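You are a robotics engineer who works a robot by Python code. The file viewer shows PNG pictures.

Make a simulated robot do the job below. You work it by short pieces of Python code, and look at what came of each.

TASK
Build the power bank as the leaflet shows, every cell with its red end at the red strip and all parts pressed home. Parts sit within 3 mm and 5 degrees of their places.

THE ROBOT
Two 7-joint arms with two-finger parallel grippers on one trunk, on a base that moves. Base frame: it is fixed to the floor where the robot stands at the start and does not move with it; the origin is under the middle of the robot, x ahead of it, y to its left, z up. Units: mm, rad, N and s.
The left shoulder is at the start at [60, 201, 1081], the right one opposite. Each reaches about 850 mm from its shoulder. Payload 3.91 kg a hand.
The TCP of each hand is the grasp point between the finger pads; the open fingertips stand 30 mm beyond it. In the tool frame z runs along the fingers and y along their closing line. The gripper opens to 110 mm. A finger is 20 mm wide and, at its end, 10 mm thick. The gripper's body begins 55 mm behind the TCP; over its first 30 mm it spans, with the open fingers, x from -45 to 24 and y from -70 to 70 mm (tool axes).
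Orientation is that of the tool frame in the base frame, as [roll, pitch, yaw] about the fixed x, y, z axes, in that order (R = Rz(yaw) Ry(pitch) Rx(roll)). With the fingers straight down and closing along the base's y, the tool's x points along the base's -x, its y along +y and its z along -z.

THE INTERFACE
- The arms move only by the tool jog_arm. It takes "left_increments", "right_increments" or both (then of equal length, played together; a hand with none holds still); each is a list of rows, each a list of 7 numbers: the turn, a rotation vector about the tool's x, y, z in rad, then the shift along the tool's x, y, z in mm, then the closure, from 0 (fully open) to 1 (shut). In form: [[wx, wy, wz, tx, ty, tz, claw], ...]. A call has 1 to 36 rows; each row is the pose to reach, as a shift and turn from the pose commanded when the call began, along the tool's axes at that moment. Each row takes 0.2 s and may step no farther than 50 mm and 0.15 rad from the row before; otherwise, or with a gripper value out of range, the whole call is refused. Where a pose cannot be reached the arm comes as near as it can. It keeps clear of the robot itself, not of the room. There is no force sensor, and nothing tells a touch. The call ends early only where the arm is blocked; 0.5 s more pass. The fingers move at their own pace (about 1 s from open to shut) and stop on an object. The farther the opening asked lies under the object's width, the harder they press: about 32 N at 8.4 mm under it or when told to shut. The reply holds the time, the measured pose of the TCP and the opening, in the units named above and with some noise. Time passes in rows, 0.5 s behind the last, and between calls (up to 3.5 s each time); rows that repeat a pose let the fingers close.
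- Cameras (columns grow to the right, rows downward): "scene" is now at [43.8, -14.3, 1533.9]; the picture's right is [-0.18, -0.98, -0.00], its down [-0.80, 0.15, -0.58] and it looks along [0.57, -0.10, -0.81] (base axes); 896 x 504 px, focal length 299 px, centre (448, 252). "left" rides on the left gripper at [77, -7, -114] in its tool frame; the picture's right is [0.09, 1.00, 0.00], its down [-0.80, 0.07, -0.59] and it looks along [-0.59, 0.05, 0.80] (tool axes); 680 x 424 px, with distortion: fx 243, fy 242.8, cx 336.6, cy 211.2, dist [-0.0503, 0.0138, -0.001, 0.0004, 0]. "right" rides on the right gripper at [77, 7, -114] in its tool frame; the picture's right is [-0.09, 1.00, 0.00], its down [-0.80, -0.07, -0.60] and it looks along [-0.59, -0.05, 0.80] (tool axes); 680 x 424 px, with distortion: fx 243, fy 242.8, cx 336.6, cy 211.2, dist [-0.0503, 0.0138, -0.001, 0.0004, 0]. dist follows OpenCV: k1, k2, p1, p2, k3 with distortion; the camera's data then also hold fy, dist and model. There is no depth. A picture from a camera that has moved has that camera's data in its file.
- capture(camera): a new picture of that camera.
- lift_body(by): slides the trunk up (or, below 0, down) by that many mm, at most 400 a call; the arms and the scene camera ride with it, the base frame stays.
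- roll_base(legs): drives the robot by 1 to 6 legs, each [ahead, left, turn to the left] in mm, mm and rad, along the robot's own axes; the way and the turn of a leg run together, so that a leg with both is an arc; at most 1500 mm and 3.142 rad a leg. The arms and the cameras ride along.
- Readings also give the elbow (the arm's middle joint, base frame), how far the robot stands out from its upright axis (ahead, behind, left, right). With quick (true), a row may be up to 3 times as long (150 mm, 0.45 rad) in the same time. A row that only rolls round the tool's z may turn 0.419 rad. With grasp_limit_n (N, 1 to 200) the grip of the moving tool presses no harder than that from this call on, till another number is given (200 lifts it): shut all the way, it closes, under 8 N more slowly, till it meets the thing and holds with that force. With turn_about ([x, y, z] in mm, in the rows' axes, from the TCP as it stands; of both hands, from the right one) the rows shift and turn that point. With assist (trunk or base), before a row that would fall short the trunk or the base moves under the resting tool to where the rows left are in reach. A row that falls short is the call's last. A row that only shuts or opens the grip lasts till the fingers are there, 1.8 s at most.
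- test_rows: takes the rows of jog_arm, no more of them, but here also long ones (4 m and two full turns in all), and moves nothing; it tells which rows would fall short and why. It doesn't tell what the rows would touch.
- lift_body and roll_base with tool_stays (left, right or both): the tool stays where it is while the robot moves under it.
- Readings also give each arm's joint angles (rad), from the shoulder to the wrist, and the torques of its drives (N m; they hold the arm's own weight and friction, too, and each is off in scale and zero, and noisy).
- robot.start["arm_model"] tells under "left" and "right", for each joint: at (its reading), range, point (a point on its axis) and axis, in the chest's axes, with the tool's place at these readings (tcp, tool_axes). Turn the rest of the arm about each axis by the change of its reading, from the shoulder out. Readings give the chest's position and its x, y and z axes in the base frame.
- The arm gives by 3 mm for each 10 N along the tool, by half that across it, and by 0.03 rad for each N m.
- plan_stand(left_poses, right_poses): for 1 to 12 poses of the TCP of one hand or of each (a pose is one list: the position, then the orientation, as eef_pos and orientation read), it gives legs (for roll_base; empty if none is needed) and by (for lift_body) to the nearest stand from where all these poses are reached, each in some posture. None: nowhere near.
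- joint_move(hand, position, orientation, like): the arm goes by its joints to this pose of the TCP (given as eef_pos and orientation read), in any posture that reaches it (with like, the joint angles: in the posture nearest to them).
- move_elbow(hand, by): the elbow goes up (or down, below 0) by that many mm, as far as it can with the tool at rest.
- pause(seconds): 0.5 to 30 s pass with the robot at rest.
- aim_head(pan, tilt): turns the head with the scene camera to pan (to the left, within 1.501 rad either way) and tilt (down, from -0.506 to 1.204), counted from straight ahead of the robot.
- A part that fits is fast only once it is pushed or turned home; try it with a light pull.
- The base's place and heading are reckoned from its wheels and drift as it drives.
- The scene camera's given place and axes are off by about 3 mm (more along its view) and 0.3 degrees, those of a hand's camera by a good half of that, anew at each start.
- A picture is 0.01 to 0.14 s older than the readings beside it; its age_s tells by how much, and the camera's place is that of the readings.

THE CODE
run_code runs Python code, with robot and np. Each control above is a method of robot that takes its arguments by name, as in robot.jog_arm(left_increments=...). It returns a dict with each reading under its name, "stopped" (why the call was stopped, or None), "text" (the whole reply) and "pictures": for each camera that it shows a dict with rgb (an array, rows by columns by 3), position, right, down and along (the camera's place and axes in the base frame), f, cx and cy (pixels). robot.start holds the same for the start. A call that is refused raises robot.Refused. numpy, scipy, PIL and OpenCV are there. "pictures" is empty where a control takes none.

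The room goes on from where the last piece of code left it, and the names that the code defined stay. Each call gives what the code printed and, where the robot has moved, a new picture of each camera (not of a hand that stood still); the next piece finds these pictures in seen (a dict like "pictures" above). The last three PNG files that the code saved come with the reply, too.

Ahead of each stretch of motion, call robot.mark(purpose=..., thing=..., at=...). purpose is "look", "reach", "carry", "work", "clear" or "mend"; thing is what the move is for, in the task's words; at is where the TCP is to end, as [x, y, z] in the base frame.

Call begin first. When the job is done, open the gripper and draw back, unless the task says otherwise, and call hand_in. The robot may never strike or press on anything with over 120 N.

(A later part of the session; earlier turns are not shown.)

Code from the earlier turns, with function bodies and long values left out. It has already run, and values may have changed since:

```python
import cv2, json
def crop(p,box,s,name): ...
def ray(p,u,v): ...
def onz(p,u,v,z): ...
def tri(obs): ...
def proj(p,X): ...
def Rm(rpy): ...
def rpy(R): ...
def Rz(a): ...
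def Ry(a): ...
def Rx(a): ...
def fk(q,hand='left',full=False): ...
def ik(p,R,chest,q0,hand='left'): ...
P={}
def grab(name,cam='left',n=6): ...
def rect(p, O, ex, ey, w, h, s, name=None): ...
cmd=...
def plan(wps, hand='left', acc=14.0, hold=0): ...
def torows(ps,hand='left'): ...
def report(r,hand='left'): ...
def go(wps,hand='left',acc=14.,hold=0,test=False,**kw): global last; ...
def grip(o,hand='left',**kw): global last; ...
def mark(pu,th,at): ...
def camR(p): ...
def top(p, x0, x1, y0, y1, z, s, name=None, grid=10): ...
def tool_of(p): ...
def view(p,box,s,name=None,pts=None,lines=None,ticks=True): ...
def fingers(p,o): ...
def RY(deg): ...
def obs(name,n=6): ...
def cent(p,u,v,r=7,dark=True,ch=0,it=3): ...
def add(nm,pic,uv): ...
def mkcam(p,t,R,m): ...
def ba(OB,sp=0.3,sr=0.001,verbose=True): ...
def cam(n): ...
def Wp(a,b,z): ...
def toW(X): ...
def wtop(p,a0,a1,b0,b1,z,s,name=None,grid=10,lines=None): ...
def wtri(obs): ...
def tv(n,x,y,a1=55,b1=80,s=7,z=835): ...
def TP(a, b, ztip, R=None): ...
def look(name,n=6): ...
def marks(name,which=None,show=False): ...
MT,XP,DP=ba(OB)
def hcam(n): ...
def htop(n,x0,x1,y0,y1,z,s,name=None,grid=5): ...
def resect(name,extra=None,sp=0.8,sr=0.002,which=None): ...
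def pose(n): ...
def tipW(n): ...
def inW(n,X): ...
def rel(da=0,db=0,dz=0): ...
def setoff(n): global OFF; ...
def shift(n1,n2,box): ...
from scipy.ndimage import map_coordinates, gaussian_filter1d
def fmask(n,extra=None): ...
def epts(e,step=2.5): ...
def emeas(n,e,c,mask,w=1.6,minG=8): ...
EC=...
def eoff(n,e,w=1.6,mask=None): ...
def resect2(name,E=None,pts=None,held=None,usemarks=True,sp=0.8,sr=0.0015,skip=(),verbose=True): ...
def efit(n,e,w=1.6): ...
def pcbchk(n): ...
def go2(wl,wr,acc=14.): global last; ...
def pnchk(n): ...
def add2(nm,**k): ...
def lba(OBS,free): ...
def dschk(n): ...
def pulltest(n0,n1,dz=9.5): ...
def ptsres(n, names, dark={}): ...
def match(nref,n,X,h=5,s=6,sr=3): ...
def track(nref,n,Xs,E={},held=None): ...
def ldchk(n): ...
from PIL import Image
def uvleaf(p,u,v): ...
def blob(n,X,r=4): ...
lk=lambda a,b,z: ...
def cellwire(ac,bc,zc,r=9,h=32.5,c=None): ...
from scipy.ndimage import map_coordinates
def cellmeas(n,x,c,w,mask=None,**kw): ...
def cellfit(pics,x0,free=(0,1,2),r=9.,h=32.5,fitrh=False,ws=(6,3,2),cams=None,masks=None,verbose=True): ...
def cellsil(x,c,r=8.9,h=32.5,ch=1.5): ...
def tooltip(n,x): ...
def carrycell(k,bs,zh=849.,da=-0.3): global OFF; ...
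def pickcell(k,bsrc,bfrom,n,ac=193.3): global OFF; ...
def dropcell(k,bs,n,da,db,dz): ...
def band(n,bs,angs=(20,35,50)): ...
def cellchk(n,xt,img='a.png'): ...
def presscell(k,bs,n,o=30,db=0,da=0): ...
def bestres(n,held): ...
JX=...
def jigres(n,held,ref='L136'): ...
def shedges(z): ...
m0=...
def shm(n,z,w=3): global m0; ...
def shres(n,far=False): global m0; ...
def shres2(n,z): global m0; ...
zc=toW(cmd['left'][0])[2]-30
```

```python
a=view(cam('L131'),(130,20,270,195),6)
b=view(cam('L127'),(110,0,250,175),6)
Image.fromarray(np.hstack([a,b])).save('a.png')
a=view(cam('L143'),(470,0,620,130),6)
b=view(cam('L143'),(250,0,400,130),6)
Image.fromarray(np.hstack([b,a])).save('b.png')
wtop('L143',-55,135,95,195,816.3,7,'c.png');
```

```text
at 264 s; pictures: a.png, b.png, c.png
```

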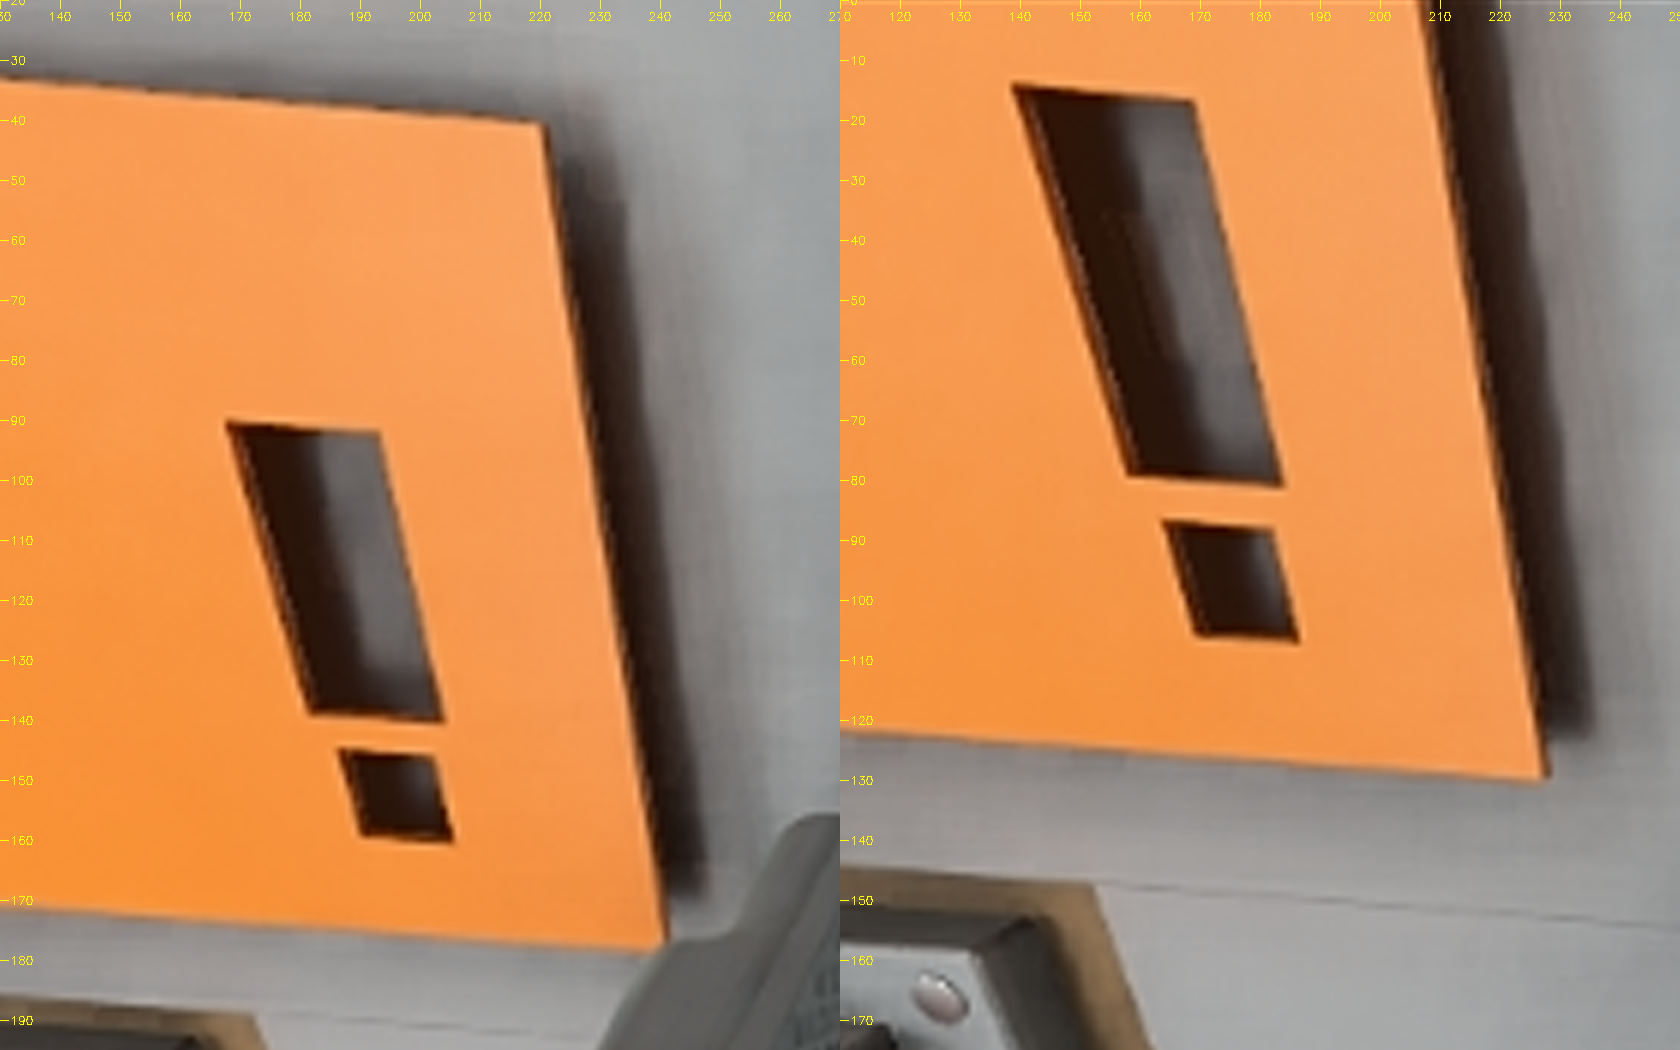

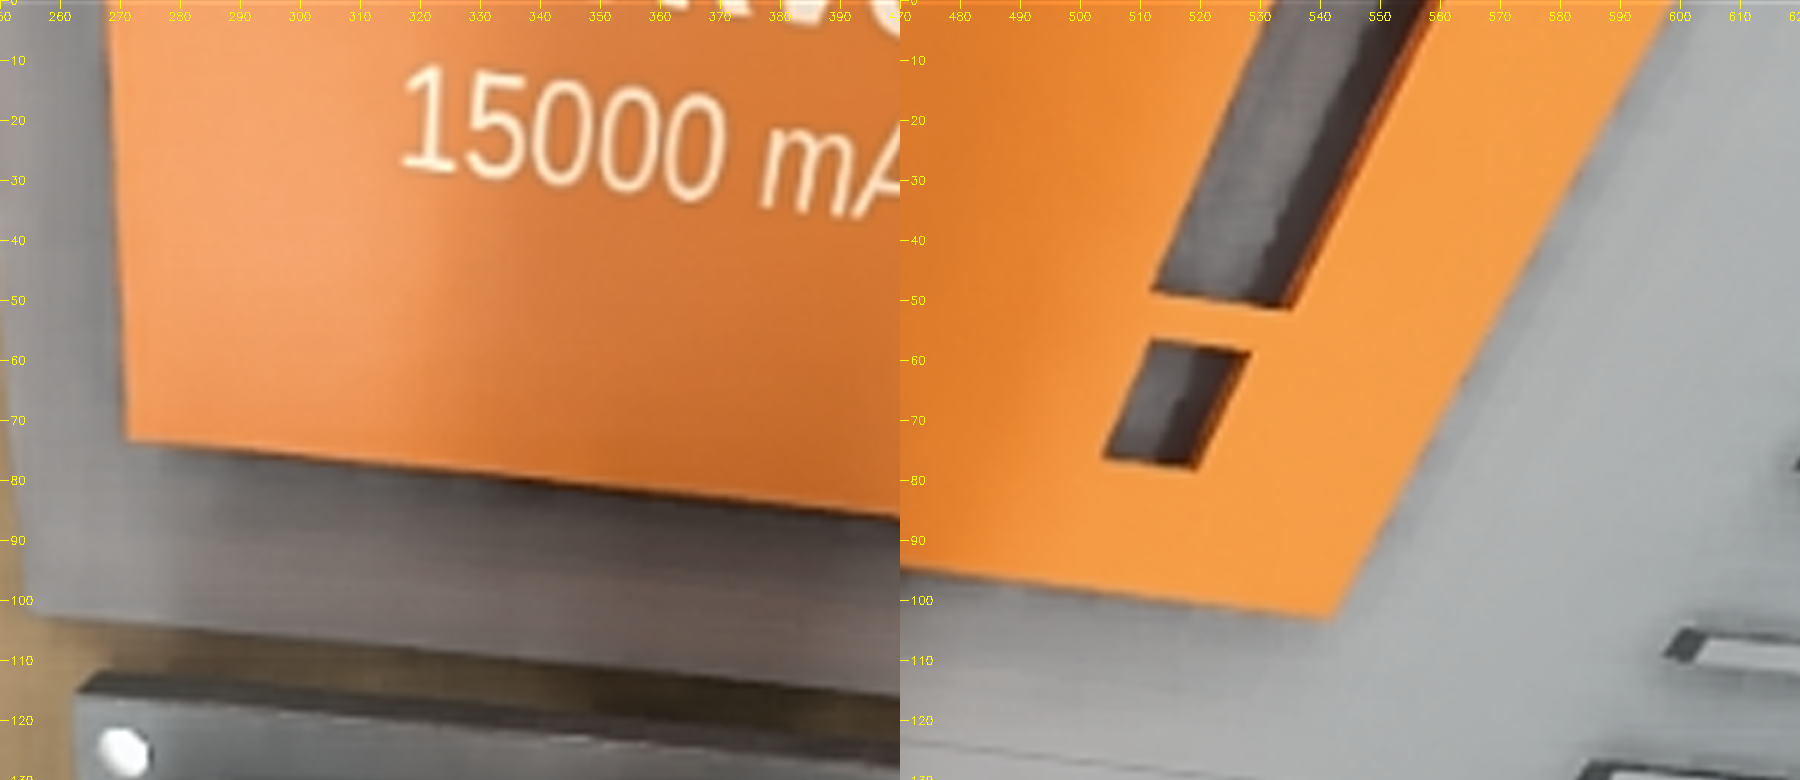

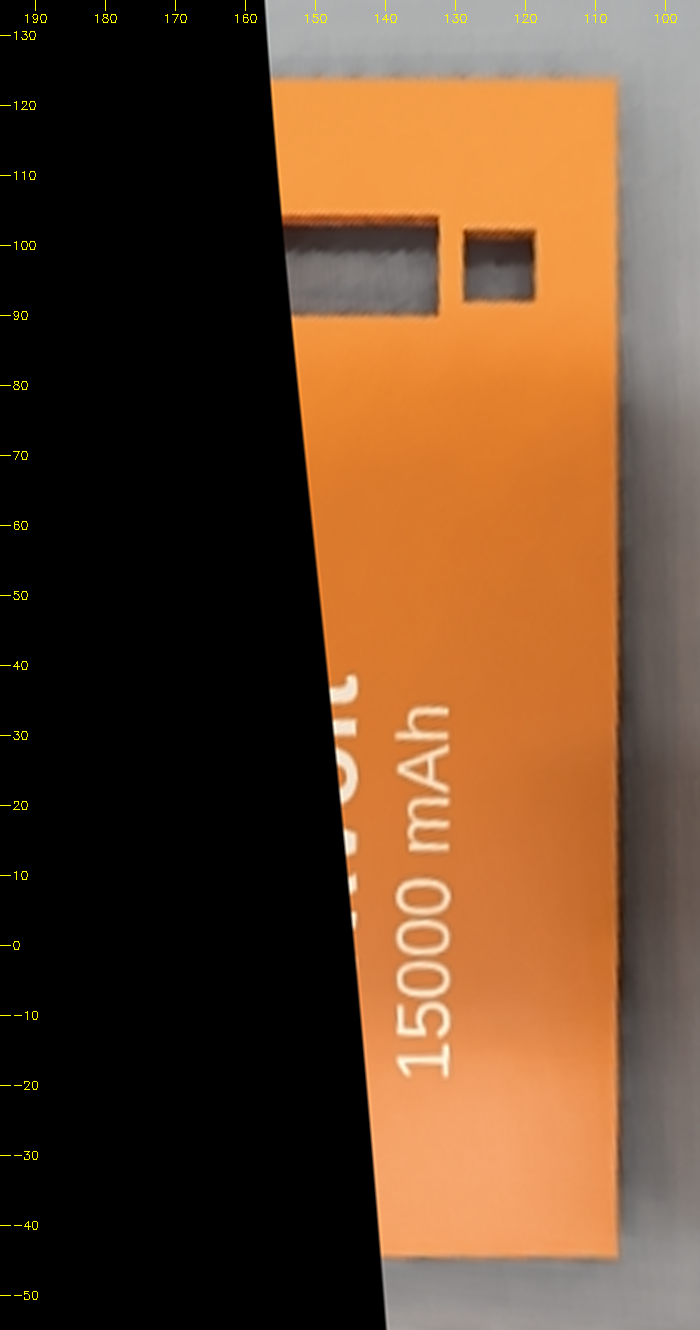

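```python
def corner(n,X,win=4):
    u,v=proj(cam(n),X)[0]
    if not(7<u<672 and 7<v<416) or fmask(n)[int(v),int(u)]: return None
    g=P[n]['rgb'][...,0].astype(np.float32)
    q=cv2.cornerSubPix(g,np.array([[[u,v]]],np.float32),(win,win),(-1,-1),(3,50,0.01))[0,0]
    return tuple(map(float,q)) if np.hypot(q[0]-u,q[1]-v)<3.5 else None
z=815.6
LP={'c_fr':(124,106.6),'c_fl':(124,186.3),'c_nr':(-45,106.6),'c_nl':(-45,186.3),'d1':(104.3,132.3),'d2':(90.1,132.3),'d3':(104.3,160.4),'d4':(90.1,160.4),'b1':(102.3,118.4),'b2':(92.1,118.4),'b3':(102.3,128.7),'b4':(92.1,128.7)}
OB={k:{} for k in LP}
for n in ['L143','L140','L141','L137','L123','L127','L131','L135','L139','L83','L90']:
    for k,ab in LP.items():
        q=corner(n,Wp(*ab,z))
        if q is not None and not(n in('L83','L90') and k[0]!='c'): OB[k][n]=q
print({k:len(v) for k,v in OB.items()})
LID=lba(OB,['L123','L127','L131','L135','L139'])
```

```text
{'c_fr': 6, 'c_fl': 3, 'c_nr': 8, 'c_nl': 0, 'd1': 7, 'd2': 6, 'd3': 2, 'd4': 2, 'b1': 7, 'b2': 8, 'b3': 7, 'b4': 8}
rms 0.9979147848160164
L123 [ 0.47 -0.   -0.81] [-0.07 -0.14 -0.  ]
L127 [ 0.27  0.24 -0.34] [-0.02 -0.13 -0.09]
L131 [ 1.45 -1.43 -0.18] [-0.05 -0.09  0.16]
L135 [-0.26 -1.27 -1.33] [-0.01 -0.62  0.68]
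L137 [-0.08 -0.13  0.54] [ 0.15 -0.1   0.87]
L139 [1.3  0.23 0.21] [-0.03  0.14 -0.71]
L140 [ 1.81  0.45 -0.3 ] [ 0.47 -0.46  0.3 ]
L141 [ 0.31 -0.5  -1.3 ] [-0.11  0.4   0.28]
L143 [ 0.24 -0.91  0.03] [-0.38  0.31  0.41]
L83 [ 0.21 -0.8   0.5 ] [-0.04 -0.44 -0.73]
L90 [ 0.07 -1.86  0.57] [-0.1  -0.8  -0.03]
c_fr [124.47 106.65 814.74]
c_fl [125.1  187.29 814.65]
c_nr [-44.87 106.6  815.2 ]
d1 [104.65 132.29 814.66]
d2 [ 90.72 132.37 814.67]
d3 [104.86 160.84 814.49]
d4 [ 90.33 160.84 814.46]
b1 [102.71 118.52 814.63]
b2 [ 92.71 118.46 814.79]
b3 [102.72 128.62 814.86]
b4 [ 92.7  128.69 814.98]
at 264 s; pictures: none, as the robot has not moved
```

```python
print('jig edge',toW(onz(cam('L143'),263,115,812.8)),toW(onz(cam('L143'),400,127.5,812.8)))
p0=cmd['left'][0].copy();OFF=np.array([-0.8,0.8,1.7])
mark('reach','lid',TP(39.9,146.5,811.8))
wps=[dict(p=p0+[0,0,28],v=14,b=11),dict(p=TP(38,138,848),R=RY(-3),o=90,b=14),dict(p=TP(39.9,146.5,832),R=RY(0),v=16,b=4),dict(p=TP(39.9,146.5,820),v=10)]
go(wps,test=True)
go(wps,hold=0)
look('L151')
Image.fromarray(P['L151']['rgb']).resize((1360,848),Image.LANCZOS).save('a.png')
```

```text
jig edge [-52.26  81.29 812.8 ] [ 38.95  81.44 812.8 ]
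19 rows: every row is in reach
t 268.3 stop None tcp [541.6 -26.7 850.2] err [-2.16  1.27  1.9 ] rot err(mrad) [ 0.71  1.96 -1.25] open 90.1
  q [-0.435, 0.703, -0.449, 2.241, -0.232, 0.284, 0.246] tau [-3.28, -7.93, 0.0, -1.03, -0.02, 0.05, -0.06]
L151 cam-derived tcp [542.67 -27.73 850.02] vs cmd [-1.09  0.24  1.72] [-0.42  1.02 -1.35]
   tip (a,b,z) [ 39.61 145.91 820.02]
at 268 s; pictures: scene, left, a.png
```

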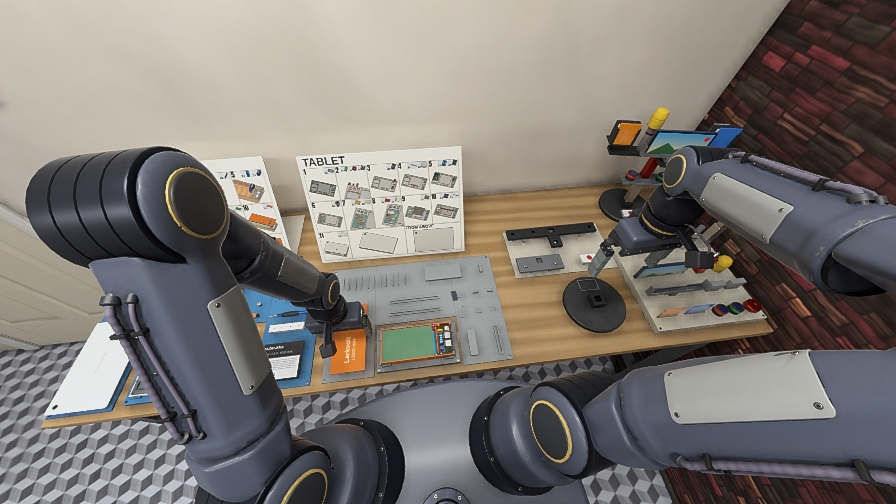

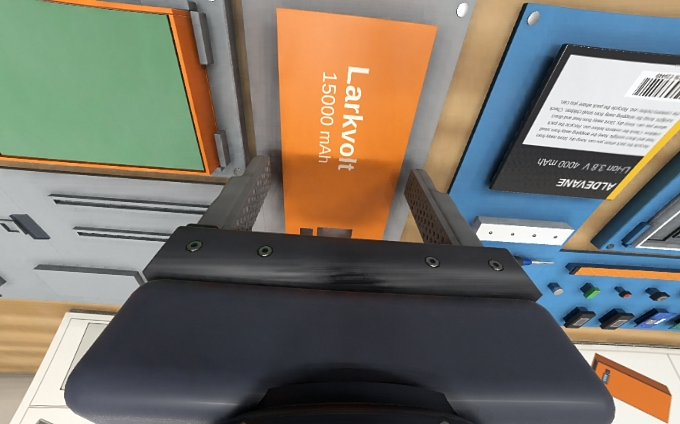

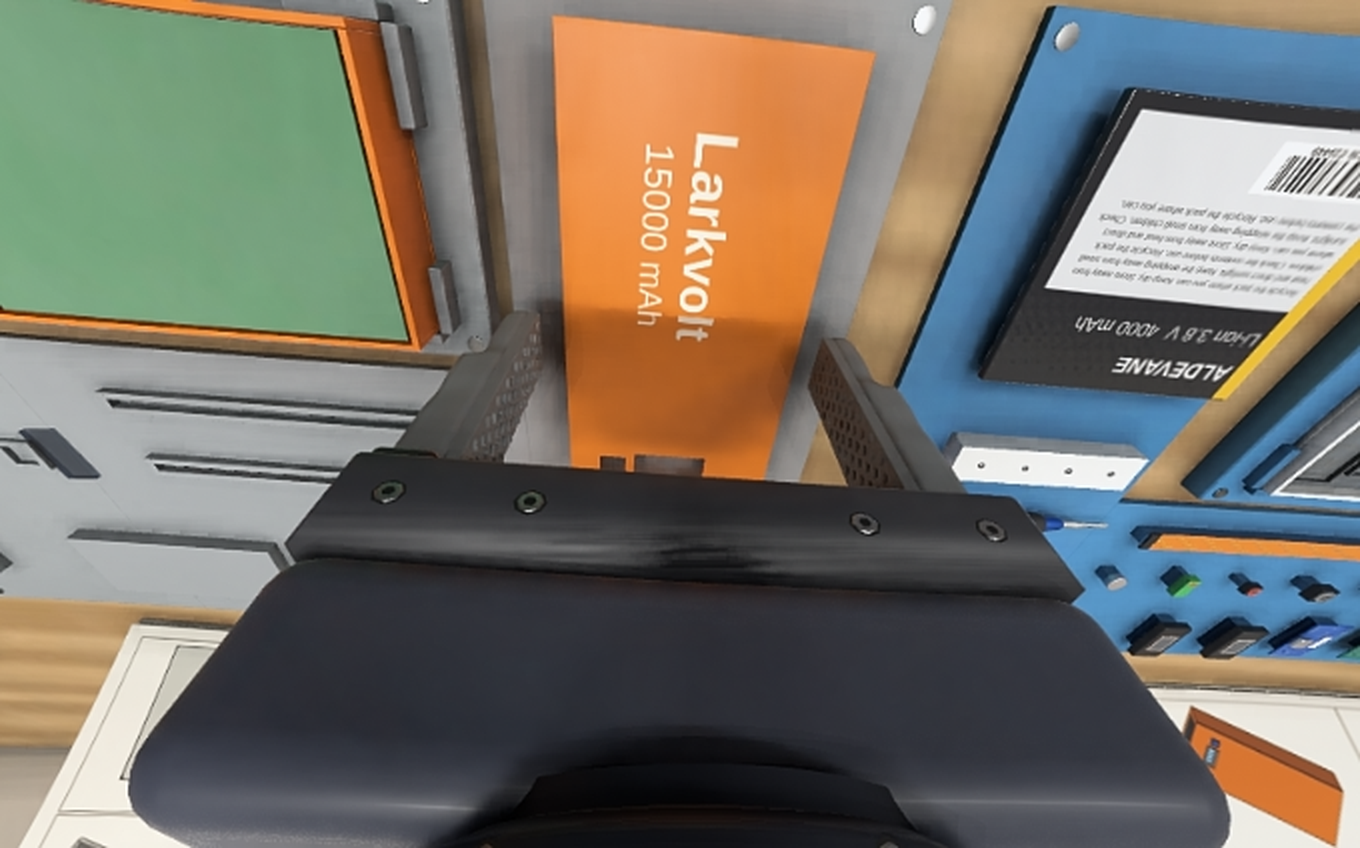

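```python
def lidm(n,z):
    global m0
    m0=fmask(n);o={}
    for k,e in {'right':['b',106.6,z,-40,85,(1,-.3,-.7)],'left':['b',186.5,z,-40,85,(-1,.3,.7)],'near':['a',-44.9,z,112,182,(1,-.3,-.7)]}.items():
        print('  ',k,efit(n,e,3))
resect2('L151',usemarks=False,skip=('partL','partR'))
lidm('L151',814.9)
```

```text
resect2 {'farO': 49, 'farI': 47, 'nearI': 5, 'leftO': 29, 'leftI': 28} pts 0 [0.16 0.44 1.4 ] [-0.31  0.32  0.86] med px 0.1 tip [ 39.74 146.34 821.42]
   right val 107.04 sd 0.10 n 50 slope -0.0014
   left val 187.62 sd 0.07 n 50 slope -0.0014
   near val -45.86 sd 0.05 n 28 slope 0.0010
at 268 s; pictures: none, as the robot has not moved
```

```python
go([dict(p=rel(8,0.6,-8.4),v=5)],hold=0)
look('L152');lidm('L152',814.9)
view(cam('L152'),(240,0,460,250),4,'a.png');
```

```text
t 269.3 stop None tcp [551.3 -26.6 841.4] err [-0.48  1.24  1.5 ] rot err(mrad) [ 0.71  1.96 -1.25] open 90.1
  q [-0.408, 0.735, -0.436, 2.215, -0.23, 0.274, 0.239] tau [-3.27, -8.23, 0.24, -1.1, 0.01, -0.03, -0.09]
L152 cam-derived tcp [551.07 -27.91 842.26] vs cmd [-0.71 -0.06  2.36] [ 0.31  1.85 -0.83]
   tip (a,b,z) [ 47.98 146.25 812.26]
   right val 106.03 sd 0.10 n 49 slope -0.0014
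   left val 186.18 sd 0.07 n 50 slope -0.0016
   near None
at 269 s; pictures: scene, left, a.png
```

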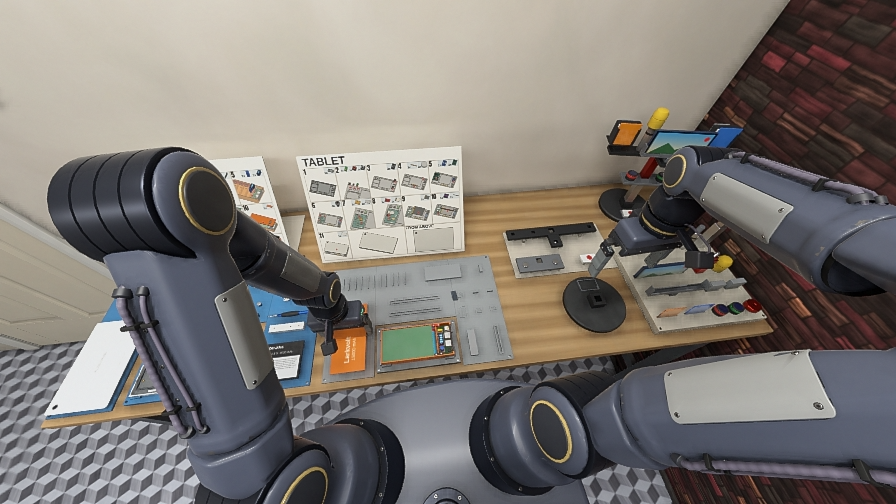

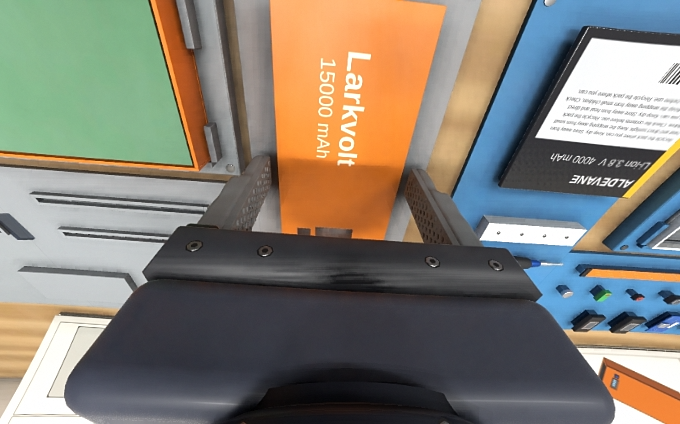

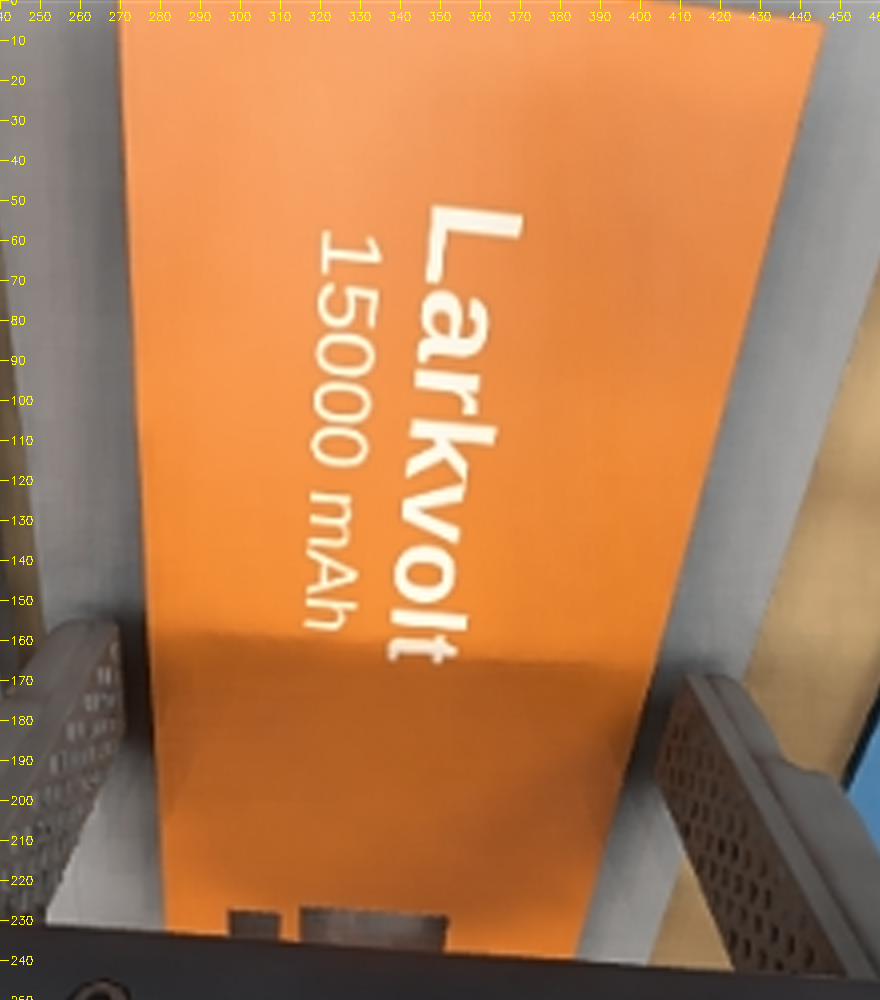

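```python
grip(73,grasp_limit_n=16)
look('L153')
hc=hcam('L153')
def lidtool(n,zt):
    # lid edges in the tool frame
    im=P[n]['rgb'].astype(float);F=im[...,0]-im[...,2];hc=hcam(n);res={}
    def scan(p,d,w=2.5):
        t=np.arange(-w,w+.01,.05);U=proj(hc,p+t[:,None]*d)
        if U[:,1].min()<1: return None
        f=gaussian_filter1d(map_coordinates(F,[U[:,1],U[:,0]],order=1),5,order=1);j=np.argmin(f)
        return t[j] if 3<j<len(t)-4 else None
    for s in(-1,1):
        q=[(x,s*(40+t)) for x in list(range(-45,-25,3))+list(range(14,86,3)) for t in [scan(np.array([x,s*40.,zt]),np.array([0,s,0.]))] if t is not None]
        q=np.array(q);pf=np.polyfit(q[:,0],q[:,1],1);res[s]=pf;print('edge',s,'y0 %.2f slope %.4f sd %.2f'%(pf[1],pf[0],np.std(q[:,1]-np.polyval(pf,q[:,0]))))
    q=[93+t for y in range(22,38,2) for t in [scan(np.array([93.,y,zt]),np.array([1.,0,0]),2)] if t is not None];print('end x',np.round(q,2))
    q=[-42.5-t for y in (-26,-24,-22,-20,-10,-5,0,5,10) for t in [scan(np.array([-42.5,y,zt]),np.array([-1.,0,0]),4)] if t is not None];print('holes x',np.round(q,2))
lidtool('L153',26.8)
htop('L153',-56,-30,-44,44,26.8,14,'a.png');
```

```text
t 270.6 stop None tcp [551.1 -26.7 841.5] err [-0.68  1.14  1.6 ] rot err(mrad) [ 2.83  3.84 -1.26] open 79.0
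  q [-0.41, 0.737, -0.436, 2.213, -0.23, 0.278, 0.239] tau [-3.36, -7.78, 0.19, -1.12, 0.06, 0.0, -0.07]
L153 cam-derived tcp [550.65 -26.4  841.64] vs cmd [-1.13  1.44  1.74] [ 0.37  4.65 -0.83]
   tip (a,b,z) [ 47.39 147.73 811.64]
edge -1 y0 -39.90 slope 0.0037 sd 0.07
edge 1 y0 39.87 slope 0.0015 sd 0.06
end x []
holes x [-45.1  -44.9  -44.8  -45.4  -42.65 -43.05 -42.7  -43.15 -42.75]
at 271 s; pictures: scene, left, a.png
```

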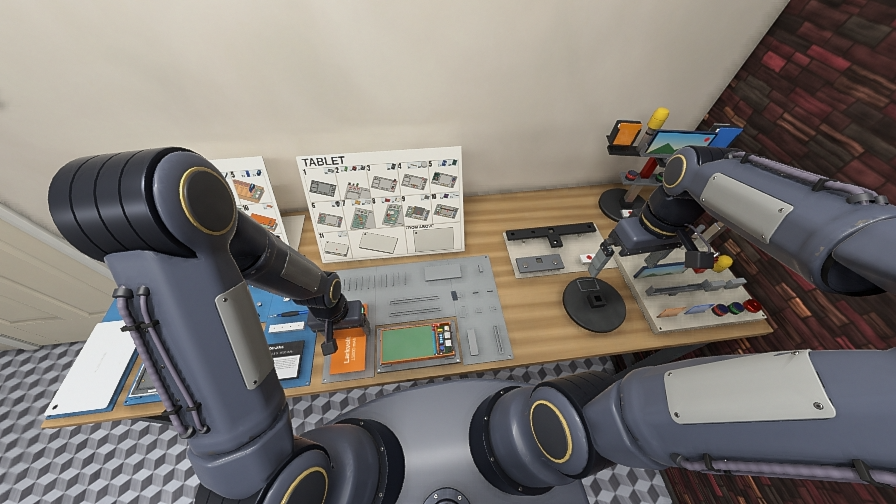

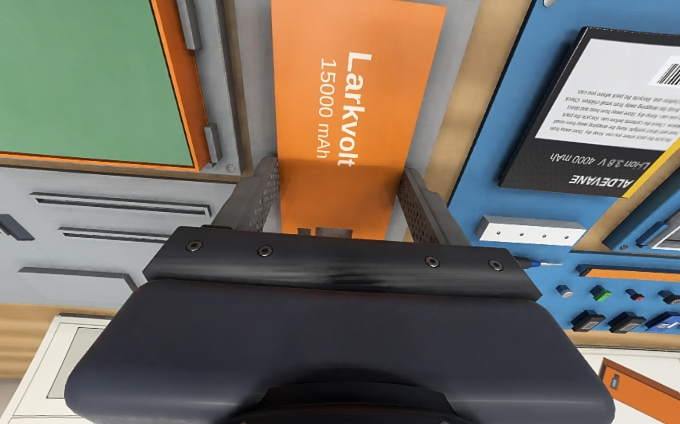

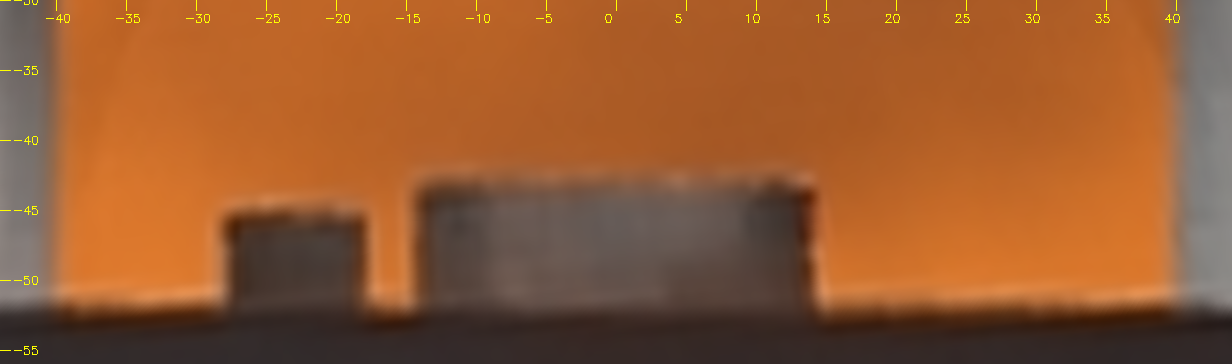

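```python
LDbox=[[(x,y,z) for x in(-77,93) for y in(-40,40) for z in(26.5,29)]]
p0=cmd['left'][0].copy();OFF=np.array([-0.7,0.8,2.0])
mark('carry','lid',TP(-0.23,-26.3,834))
wps=[dict(p=p0+[0,0,42],v=14,b=20),dict(p=TP(1,-21,853),R=RY(-89.85),v=36,b=8),dict(p=TP(-0.23,-26.3,841),v=7)]
go(wps,test=True,acc=10)
go(wps,hold=1,acc=10)
look('L154');lidtool('L154',26.7)
Image.fromarray(P['L154']['rgb']).resize((1360,848),Image.LANCZOS).save('a.png')
```

```text
22 rows: every row is in reach
t 275.4 stop None tcp [ 492.5 -197.3  871.3] err [-0.85  0.78  2.3 ] rot err(mrad) [ 4.14  2.36 -0.07] open 79.2
  q [-0.674, 0.798, -0.012, 2.171, -0.613, 0.473, -0.372] tau [-3.21, -8.94, 0.86, -1.92, -0.04, -0.06, -0.02]
L154 cam-derived tcp [ 493.73 -198.26  870.97] vs cmd [ 0.38 -0.18  1.97] [ 5.38  4.6  -0.85]
   tip (a,b,z) [  0.76 -27.06 840.98]
edge -1 y0 -39.89 slope 0.0033 sd 0.08
edge 1 y0 39.72 slope 0.0025 sd 0.07
end x []
holes x [-45.   -44.8  -44.65 -45.2  -42.6  -43.   -42.6  -43.   -42.7 ]
at 275 s; pictures: scene, left, a.png
```

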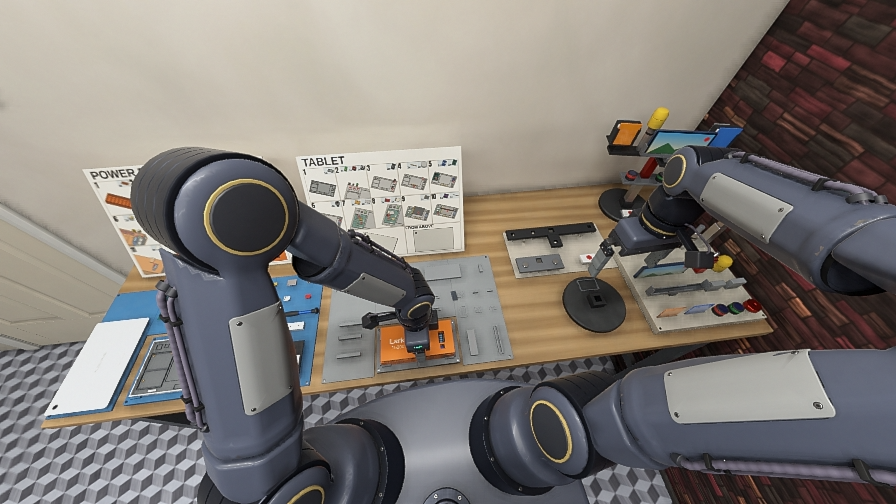

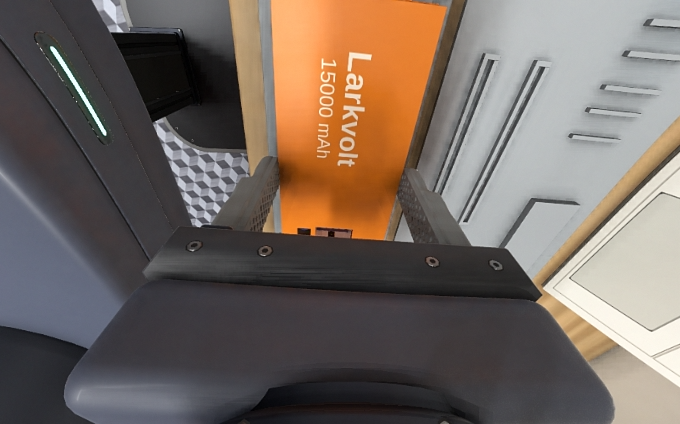

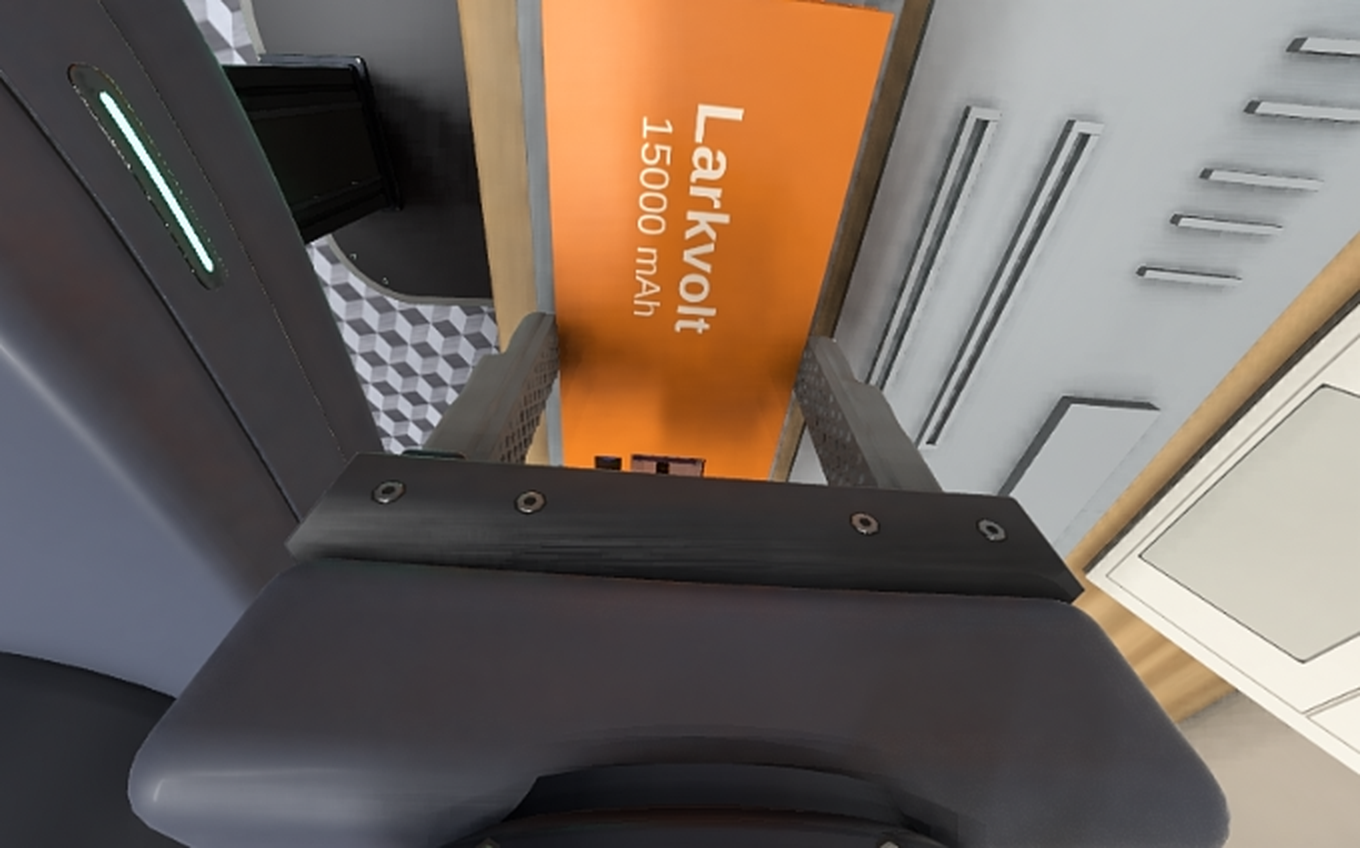

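```python
c=cam('L154')
MX=[onz(c,*uv,806.3) for uv in [(492,56),(542,63),(466,220),(605,88),(655,93),(589,110),(637,114),(572,136),(617,140),(628,54),(650,22)]]+[onz(c,533,201,811),onz(c,577,203,811)]
def matres(n,ref,held=None,keep=True):
    old=DP.get(n);DP.pop(n,None);pts=[]
    for X in MX:
        ok=all(8<proj(cam(q),X)[0][0]<672 and 8<proj(cam(q),X)[0][1]<416 and not fmask(q)[int(proj(cam(q),X)[0][1]),int(proj(cam(q),X)[0][0])] for q in(n,ref))
        uv=match(ref,n,X) if ok else None
        if uv is not None: pts.append((X,uv))
    E={}
    for k,e in {'jig':['a',-54,812.8,-5,60,(-1,0,1)],'tab':['a',-72,801,-5,60,(1,0,-1)]}.items():
        if k not in JE.get(ref,{}):
            o=eoff(ref,e,8);e=list(e);e[1]=o[0];o=eoff(ref,e,2);e[1]=o[0];JE.setdefault(ref,{})[k]=e
        E[k]=JE[ref][k]
    resect3(n,pts=pts,E={},usemarks=False,verbose=False)
    resect3(n,init=DP[n].copy(),pts=pts,E=E,usemarks=False,held=held)
    if not keep: DP[n]=old
JE={}
print('L149 true',tipW('L149'));matres('L149','L125',keep=False)
print('L150 true',tipW('L150'));matres('L150','L125',keep=False)
print(JE)
matres('L154','L149');matres('L154','L125');setoff('L154')
LC=[(92.7,-39.8+.25,26.7),(92.7,39.8+.25,26.7),(-76.8,-39.8-.2,26.7),(-76.8,39.8-.2,26.7),(-50,-23,26.7)]
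print(inW('L154',LC))
```

```text
L149 true [ -0.94   3.95 836.03]
   resect2 {'jig': 21, 'tab': 26} pts 8 [-1.33  0.21 -0.3 ] [ 0.18  0.61 -0.87] med px 0.11 tip [ -1.52   4.28 836.28]
L150 true [ -0.69   3.33 833.9 ]
   resect2 {'jig': 26, 'tab': 26} pts 8 [-0.2   0.19  0.47] [-0.03 -0.83 -0.37] med px 0.1 tip [ -1.11   3.72 834.16]
{'L125': {'jig': ['a', np.float64(-53.83417248159488), 812.8, -5, 60, (-1, 0, 1)], 'tab': ['a', np.float64(-74.27312559293001), 801, -5, 60, (1, 0, -1)]}}
   resect2 {'jig': 25, 'tab': 25} pts 11 [ 0.21 -0.9   0.28] [-0.74 -0.46  1.74] med px 0.1 tip [  1.04 -27.96 841.25]
   resect2 {'jig': 25, 'tab': 25} pts 8 [-0.49 -0.51  0.42] [-0.05 -0.58 -0.18] med px 0.09 tip [  0.31 -27.59 841.39]
   OFF [-0.24 -0.52  2.39]
[[ -39.37   65.03  845.33]
 [  40.23   65.15  844.99]
 [ -39.55 -104.47  844.47]
 [  40.05 -104.34  844.13]
 [ -22.6   -77.65  844.54]]
at 275 s; pictures: none, as the robot has not moved
```

```python
go([dict(p=rel(-0.8,1.1,-2),v=2,b=1),dict(p=rel(-0.8,1.1,-5.6),v=3)],hold=0)
look('L155');matres('L155','L149');setoff('L155')
print(inW('L155',LC));lidtool('L155',26.7)
view(cam('L155'),(280,210,380,250),14,'a.png');
```

```text
t 276.2 stop None tcp [ 491.4 -196.1  865.5] err [-1.22  0.84  2.1 ] rot err(mrad) [ 2.14  2.48 -0.07] open 79.2
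  q [-0.677, 0.812, -0.026, 2.182, -0.625, 0.447, -0.363] tau [-2.71, -9.49, 1.3, -1.08, 0.06, 0.03, -0.13]
L155 cam-derived tcp [ 492.68 -196.48  866.06] vs cmd [0.06 0.46 2.66] [ 1.71  4.24 -2.13]
   tip (a,b,z) [ -0.39 -25.45 836.06]
   resect2 {'jig': 26, 'tab': 26} pts 12 [-0.45 -0.19 -0.21] [0.28 0.23 2.1 ] med px 0.1 tip [ -0.83 -25.66 835.85]
   OFF [-0.53  0.33  2.45]
[[ -40.6    66.93  839.49]
 [  39.     67.14  839.13]
 [ -40.61 -102.57  839.2 ]
 [  38.99 -102.36  838.84]
 [ -23.68  -75.73  839.17]]
edge -1 y0 -39.89 slope 0.0034 sd 0.08
edge 1 y0 39.81 slope 0.0017 sd 0.06
end x []
holes x [-45.15 -44.95 -44.75 -45.4  -43.3  -43.05 -42.8  -43.15 -42.8 ]
at 276 s; pictures: scene, left, a.png
```

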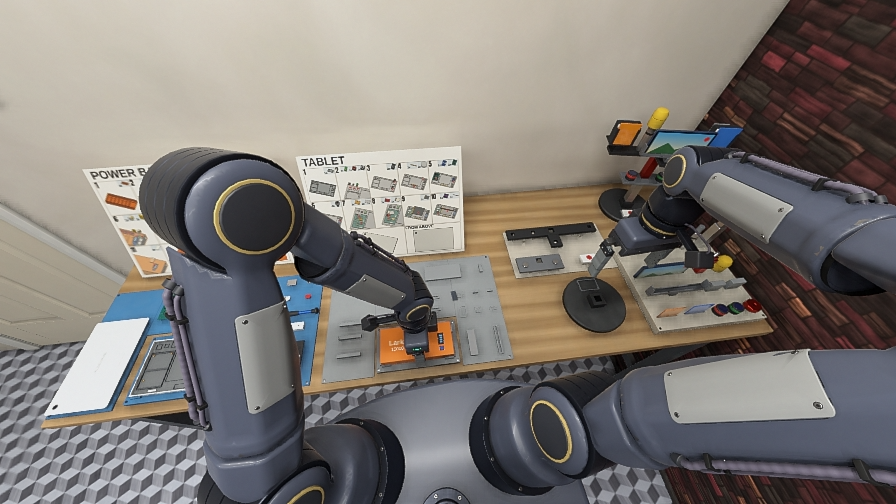

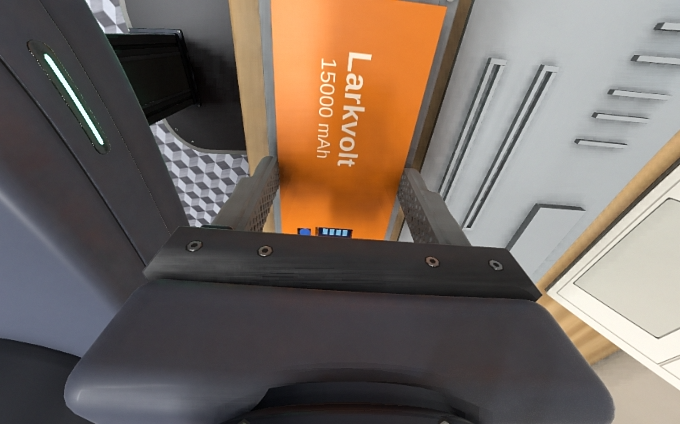

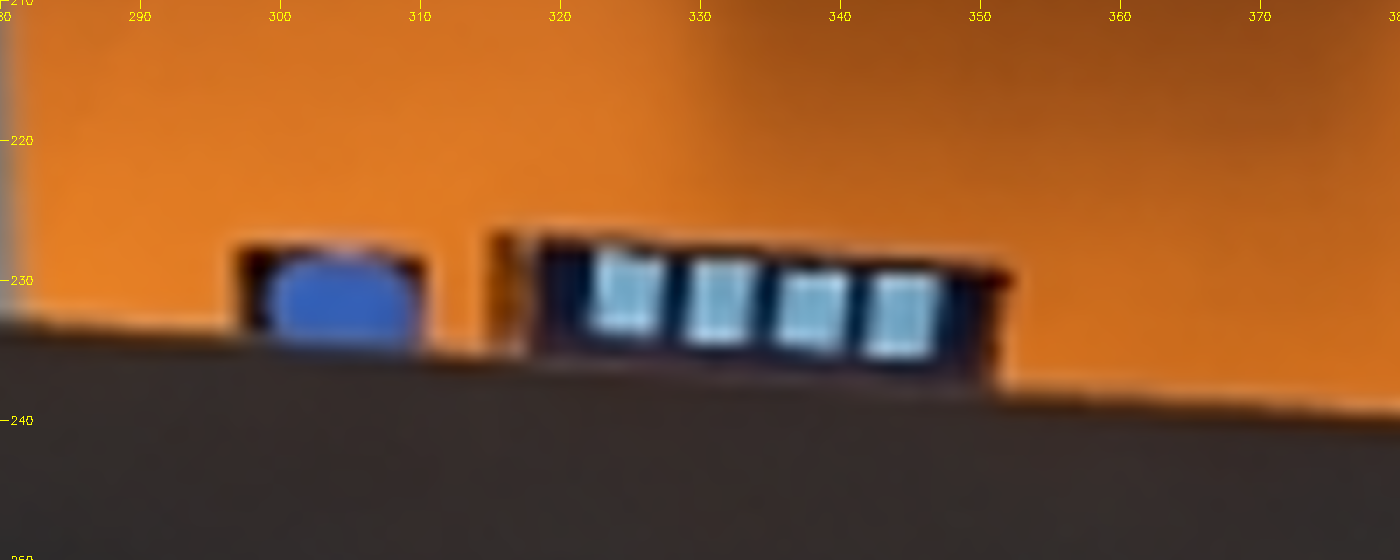

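```python
go([dict(p=rel(0.25,-0.3,-2.0),v=2)],hold=0)
look('L156');matres('L156','L149');setoff('L156')
print(inW('L156',LC));lidtool('L156',26.7)
view(cam('L156'),(280,210,380,250),14,'a.png');
```

```text
t 276.7 stop None tcp [ 491.5 -195.1  864. ] err [-1.35  2.15  2.6 ] rot err(mrad) [ 2.03  0.48 -0.07] open 79.2
  q [-0.681, 0.815, -0.03, 2.18, -0.627, 0.443, -0.36] tau [-2.69, -8.26, 0.3, -1.08, -0.12, 0.08, -0.05]
L156 cam-derived tcp [ 492.26 -197.39  865.68] vs cmd [-0.59 -0.14  4.28] [ 1.57  0.33 -0.34]
   tip (a,b,z) [ -0.63 -26.39 835.68]
   resect2 {'jig': 26, 'tab': 26} pts 12 [-0.18  0.22 -0.63] [0.47 0.41 1.95] med px 0.1 tip [ -0.84 -26.17 835.05]
   OFF [-0.8   0.14  3.65]
[[ -40.77   66.36  838.57]
 [  38.82   66.69  838.5 ]
 [ -40.51 -103.14  838.23]
 [  39.09 -102.81  838.16]
 [ -23.62  -76.27  838.27]]
edge -1 y0 -39.89 slope 0.0034 sd 0.09
edge 1 y0 39.82 slope 0.0016 sd 0.06
end x []
holes x [-45.7  -44.95 -45.3  -45.4  -43.3  -43.05 -42.85 -43.15 -42.85]
at 277 s; pictures: scene, a.png
```

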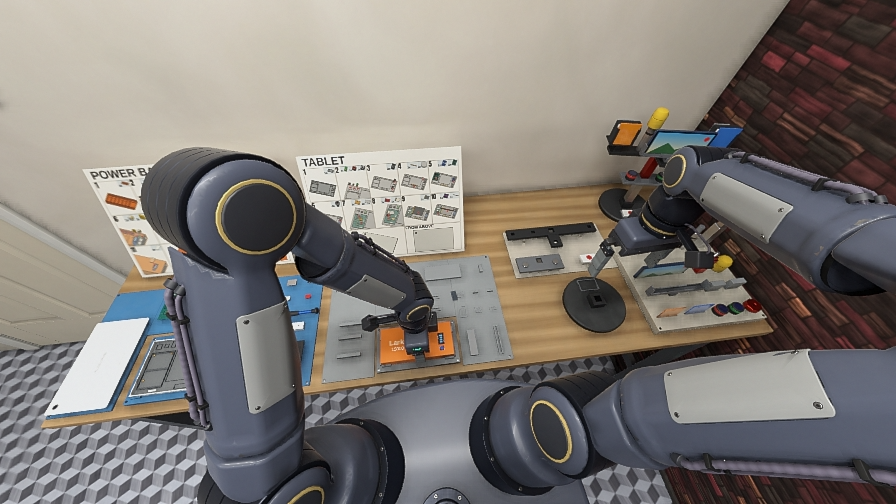

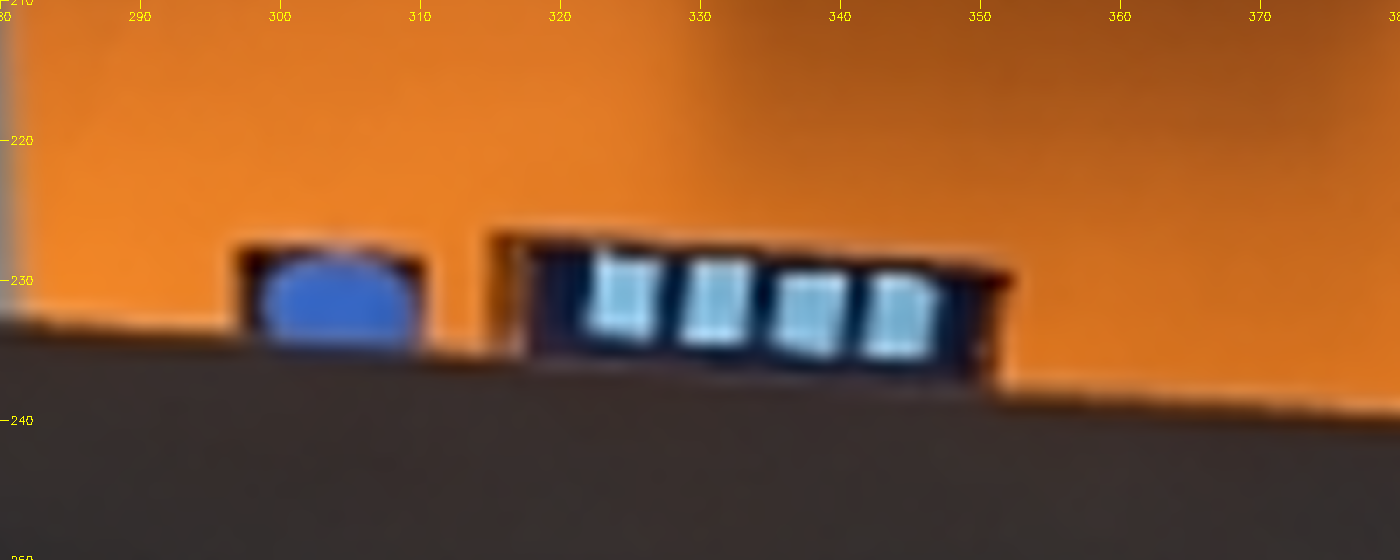

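```python
mark('clear','lid',rel(0.2,0,0.8))
go([dict(p=rel(0.2,0,0.8),v=2)])
grip(87)
look('L157');matres('L157','L149');setoff('L157')
def lidw(n,z=836.6):
    global m0
    m0=fmask(n)
    for k,e in {'near':['a',-40.05,z,-60,58,(1,-.3,-.7)],'far':['a',39.6,z,-60,58,(-1,.3,.7)],'left':['b',66.45,z,-35,35,(-1,.3,.7)]}.items():
        print('  ',k,efit(n,e,3))
lidw('L157')
view(cam('L157'),(280,210,380,250),14,'a.png');
```

```text
t 277.2 stop None tcp [ 491.8 -195.5  865.7] err [-1.25  1.77  3.5 ] rot err(mrad) [ 3.09  1.42 -3.07] open 79.2
  q [-0.679, 0.815, -0.028, 2.178, -0.627, 0.447, -0.363] tau [-2.36, -8.92, 0.91, -1.7, -0.06, 0.02, -0.09]
t 278.0 stop None tcp [ 492.6 -196.1  863.2] err [-0.45  1.17  1.  ] rot err(mrad) [ 3.2   3.41 -3.07] open 87.1
  q [-0.677, 0.817, -0.03, 2.178, -0.627, 0.445, -0.363] tau [-2.47, -8.8, 1.46, -1.98, 0.09, 0.08, -0.13]
L157 cam-derived tcp [ 492.94 -195.9   864.9 ] vs cmd [-0.12  1.36  2.7 ] [ 5.06  3.41 -2.57]
   tip (a,b,z) [ -0.14 -24.76 834.9 ]
   resect2 {'jig': 26, 'tab': 26} pts 12 [ 0.36 -0.81 -0.38] [-0.78 -0.66  2.56] med px 0.1 tip [  0.29 -25.57 834.53]
   OFF [0.16 0.68 2.33]
   near val -39.66 sd 0.12 n 47 slope 0.0022
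   far val 40.30 sd 0.14 n 47 slope 0.0039
   left val 66.41 sd 0.04 n 3 slope -0.0203
at 278 s; pictures: scene, left, a.png
```

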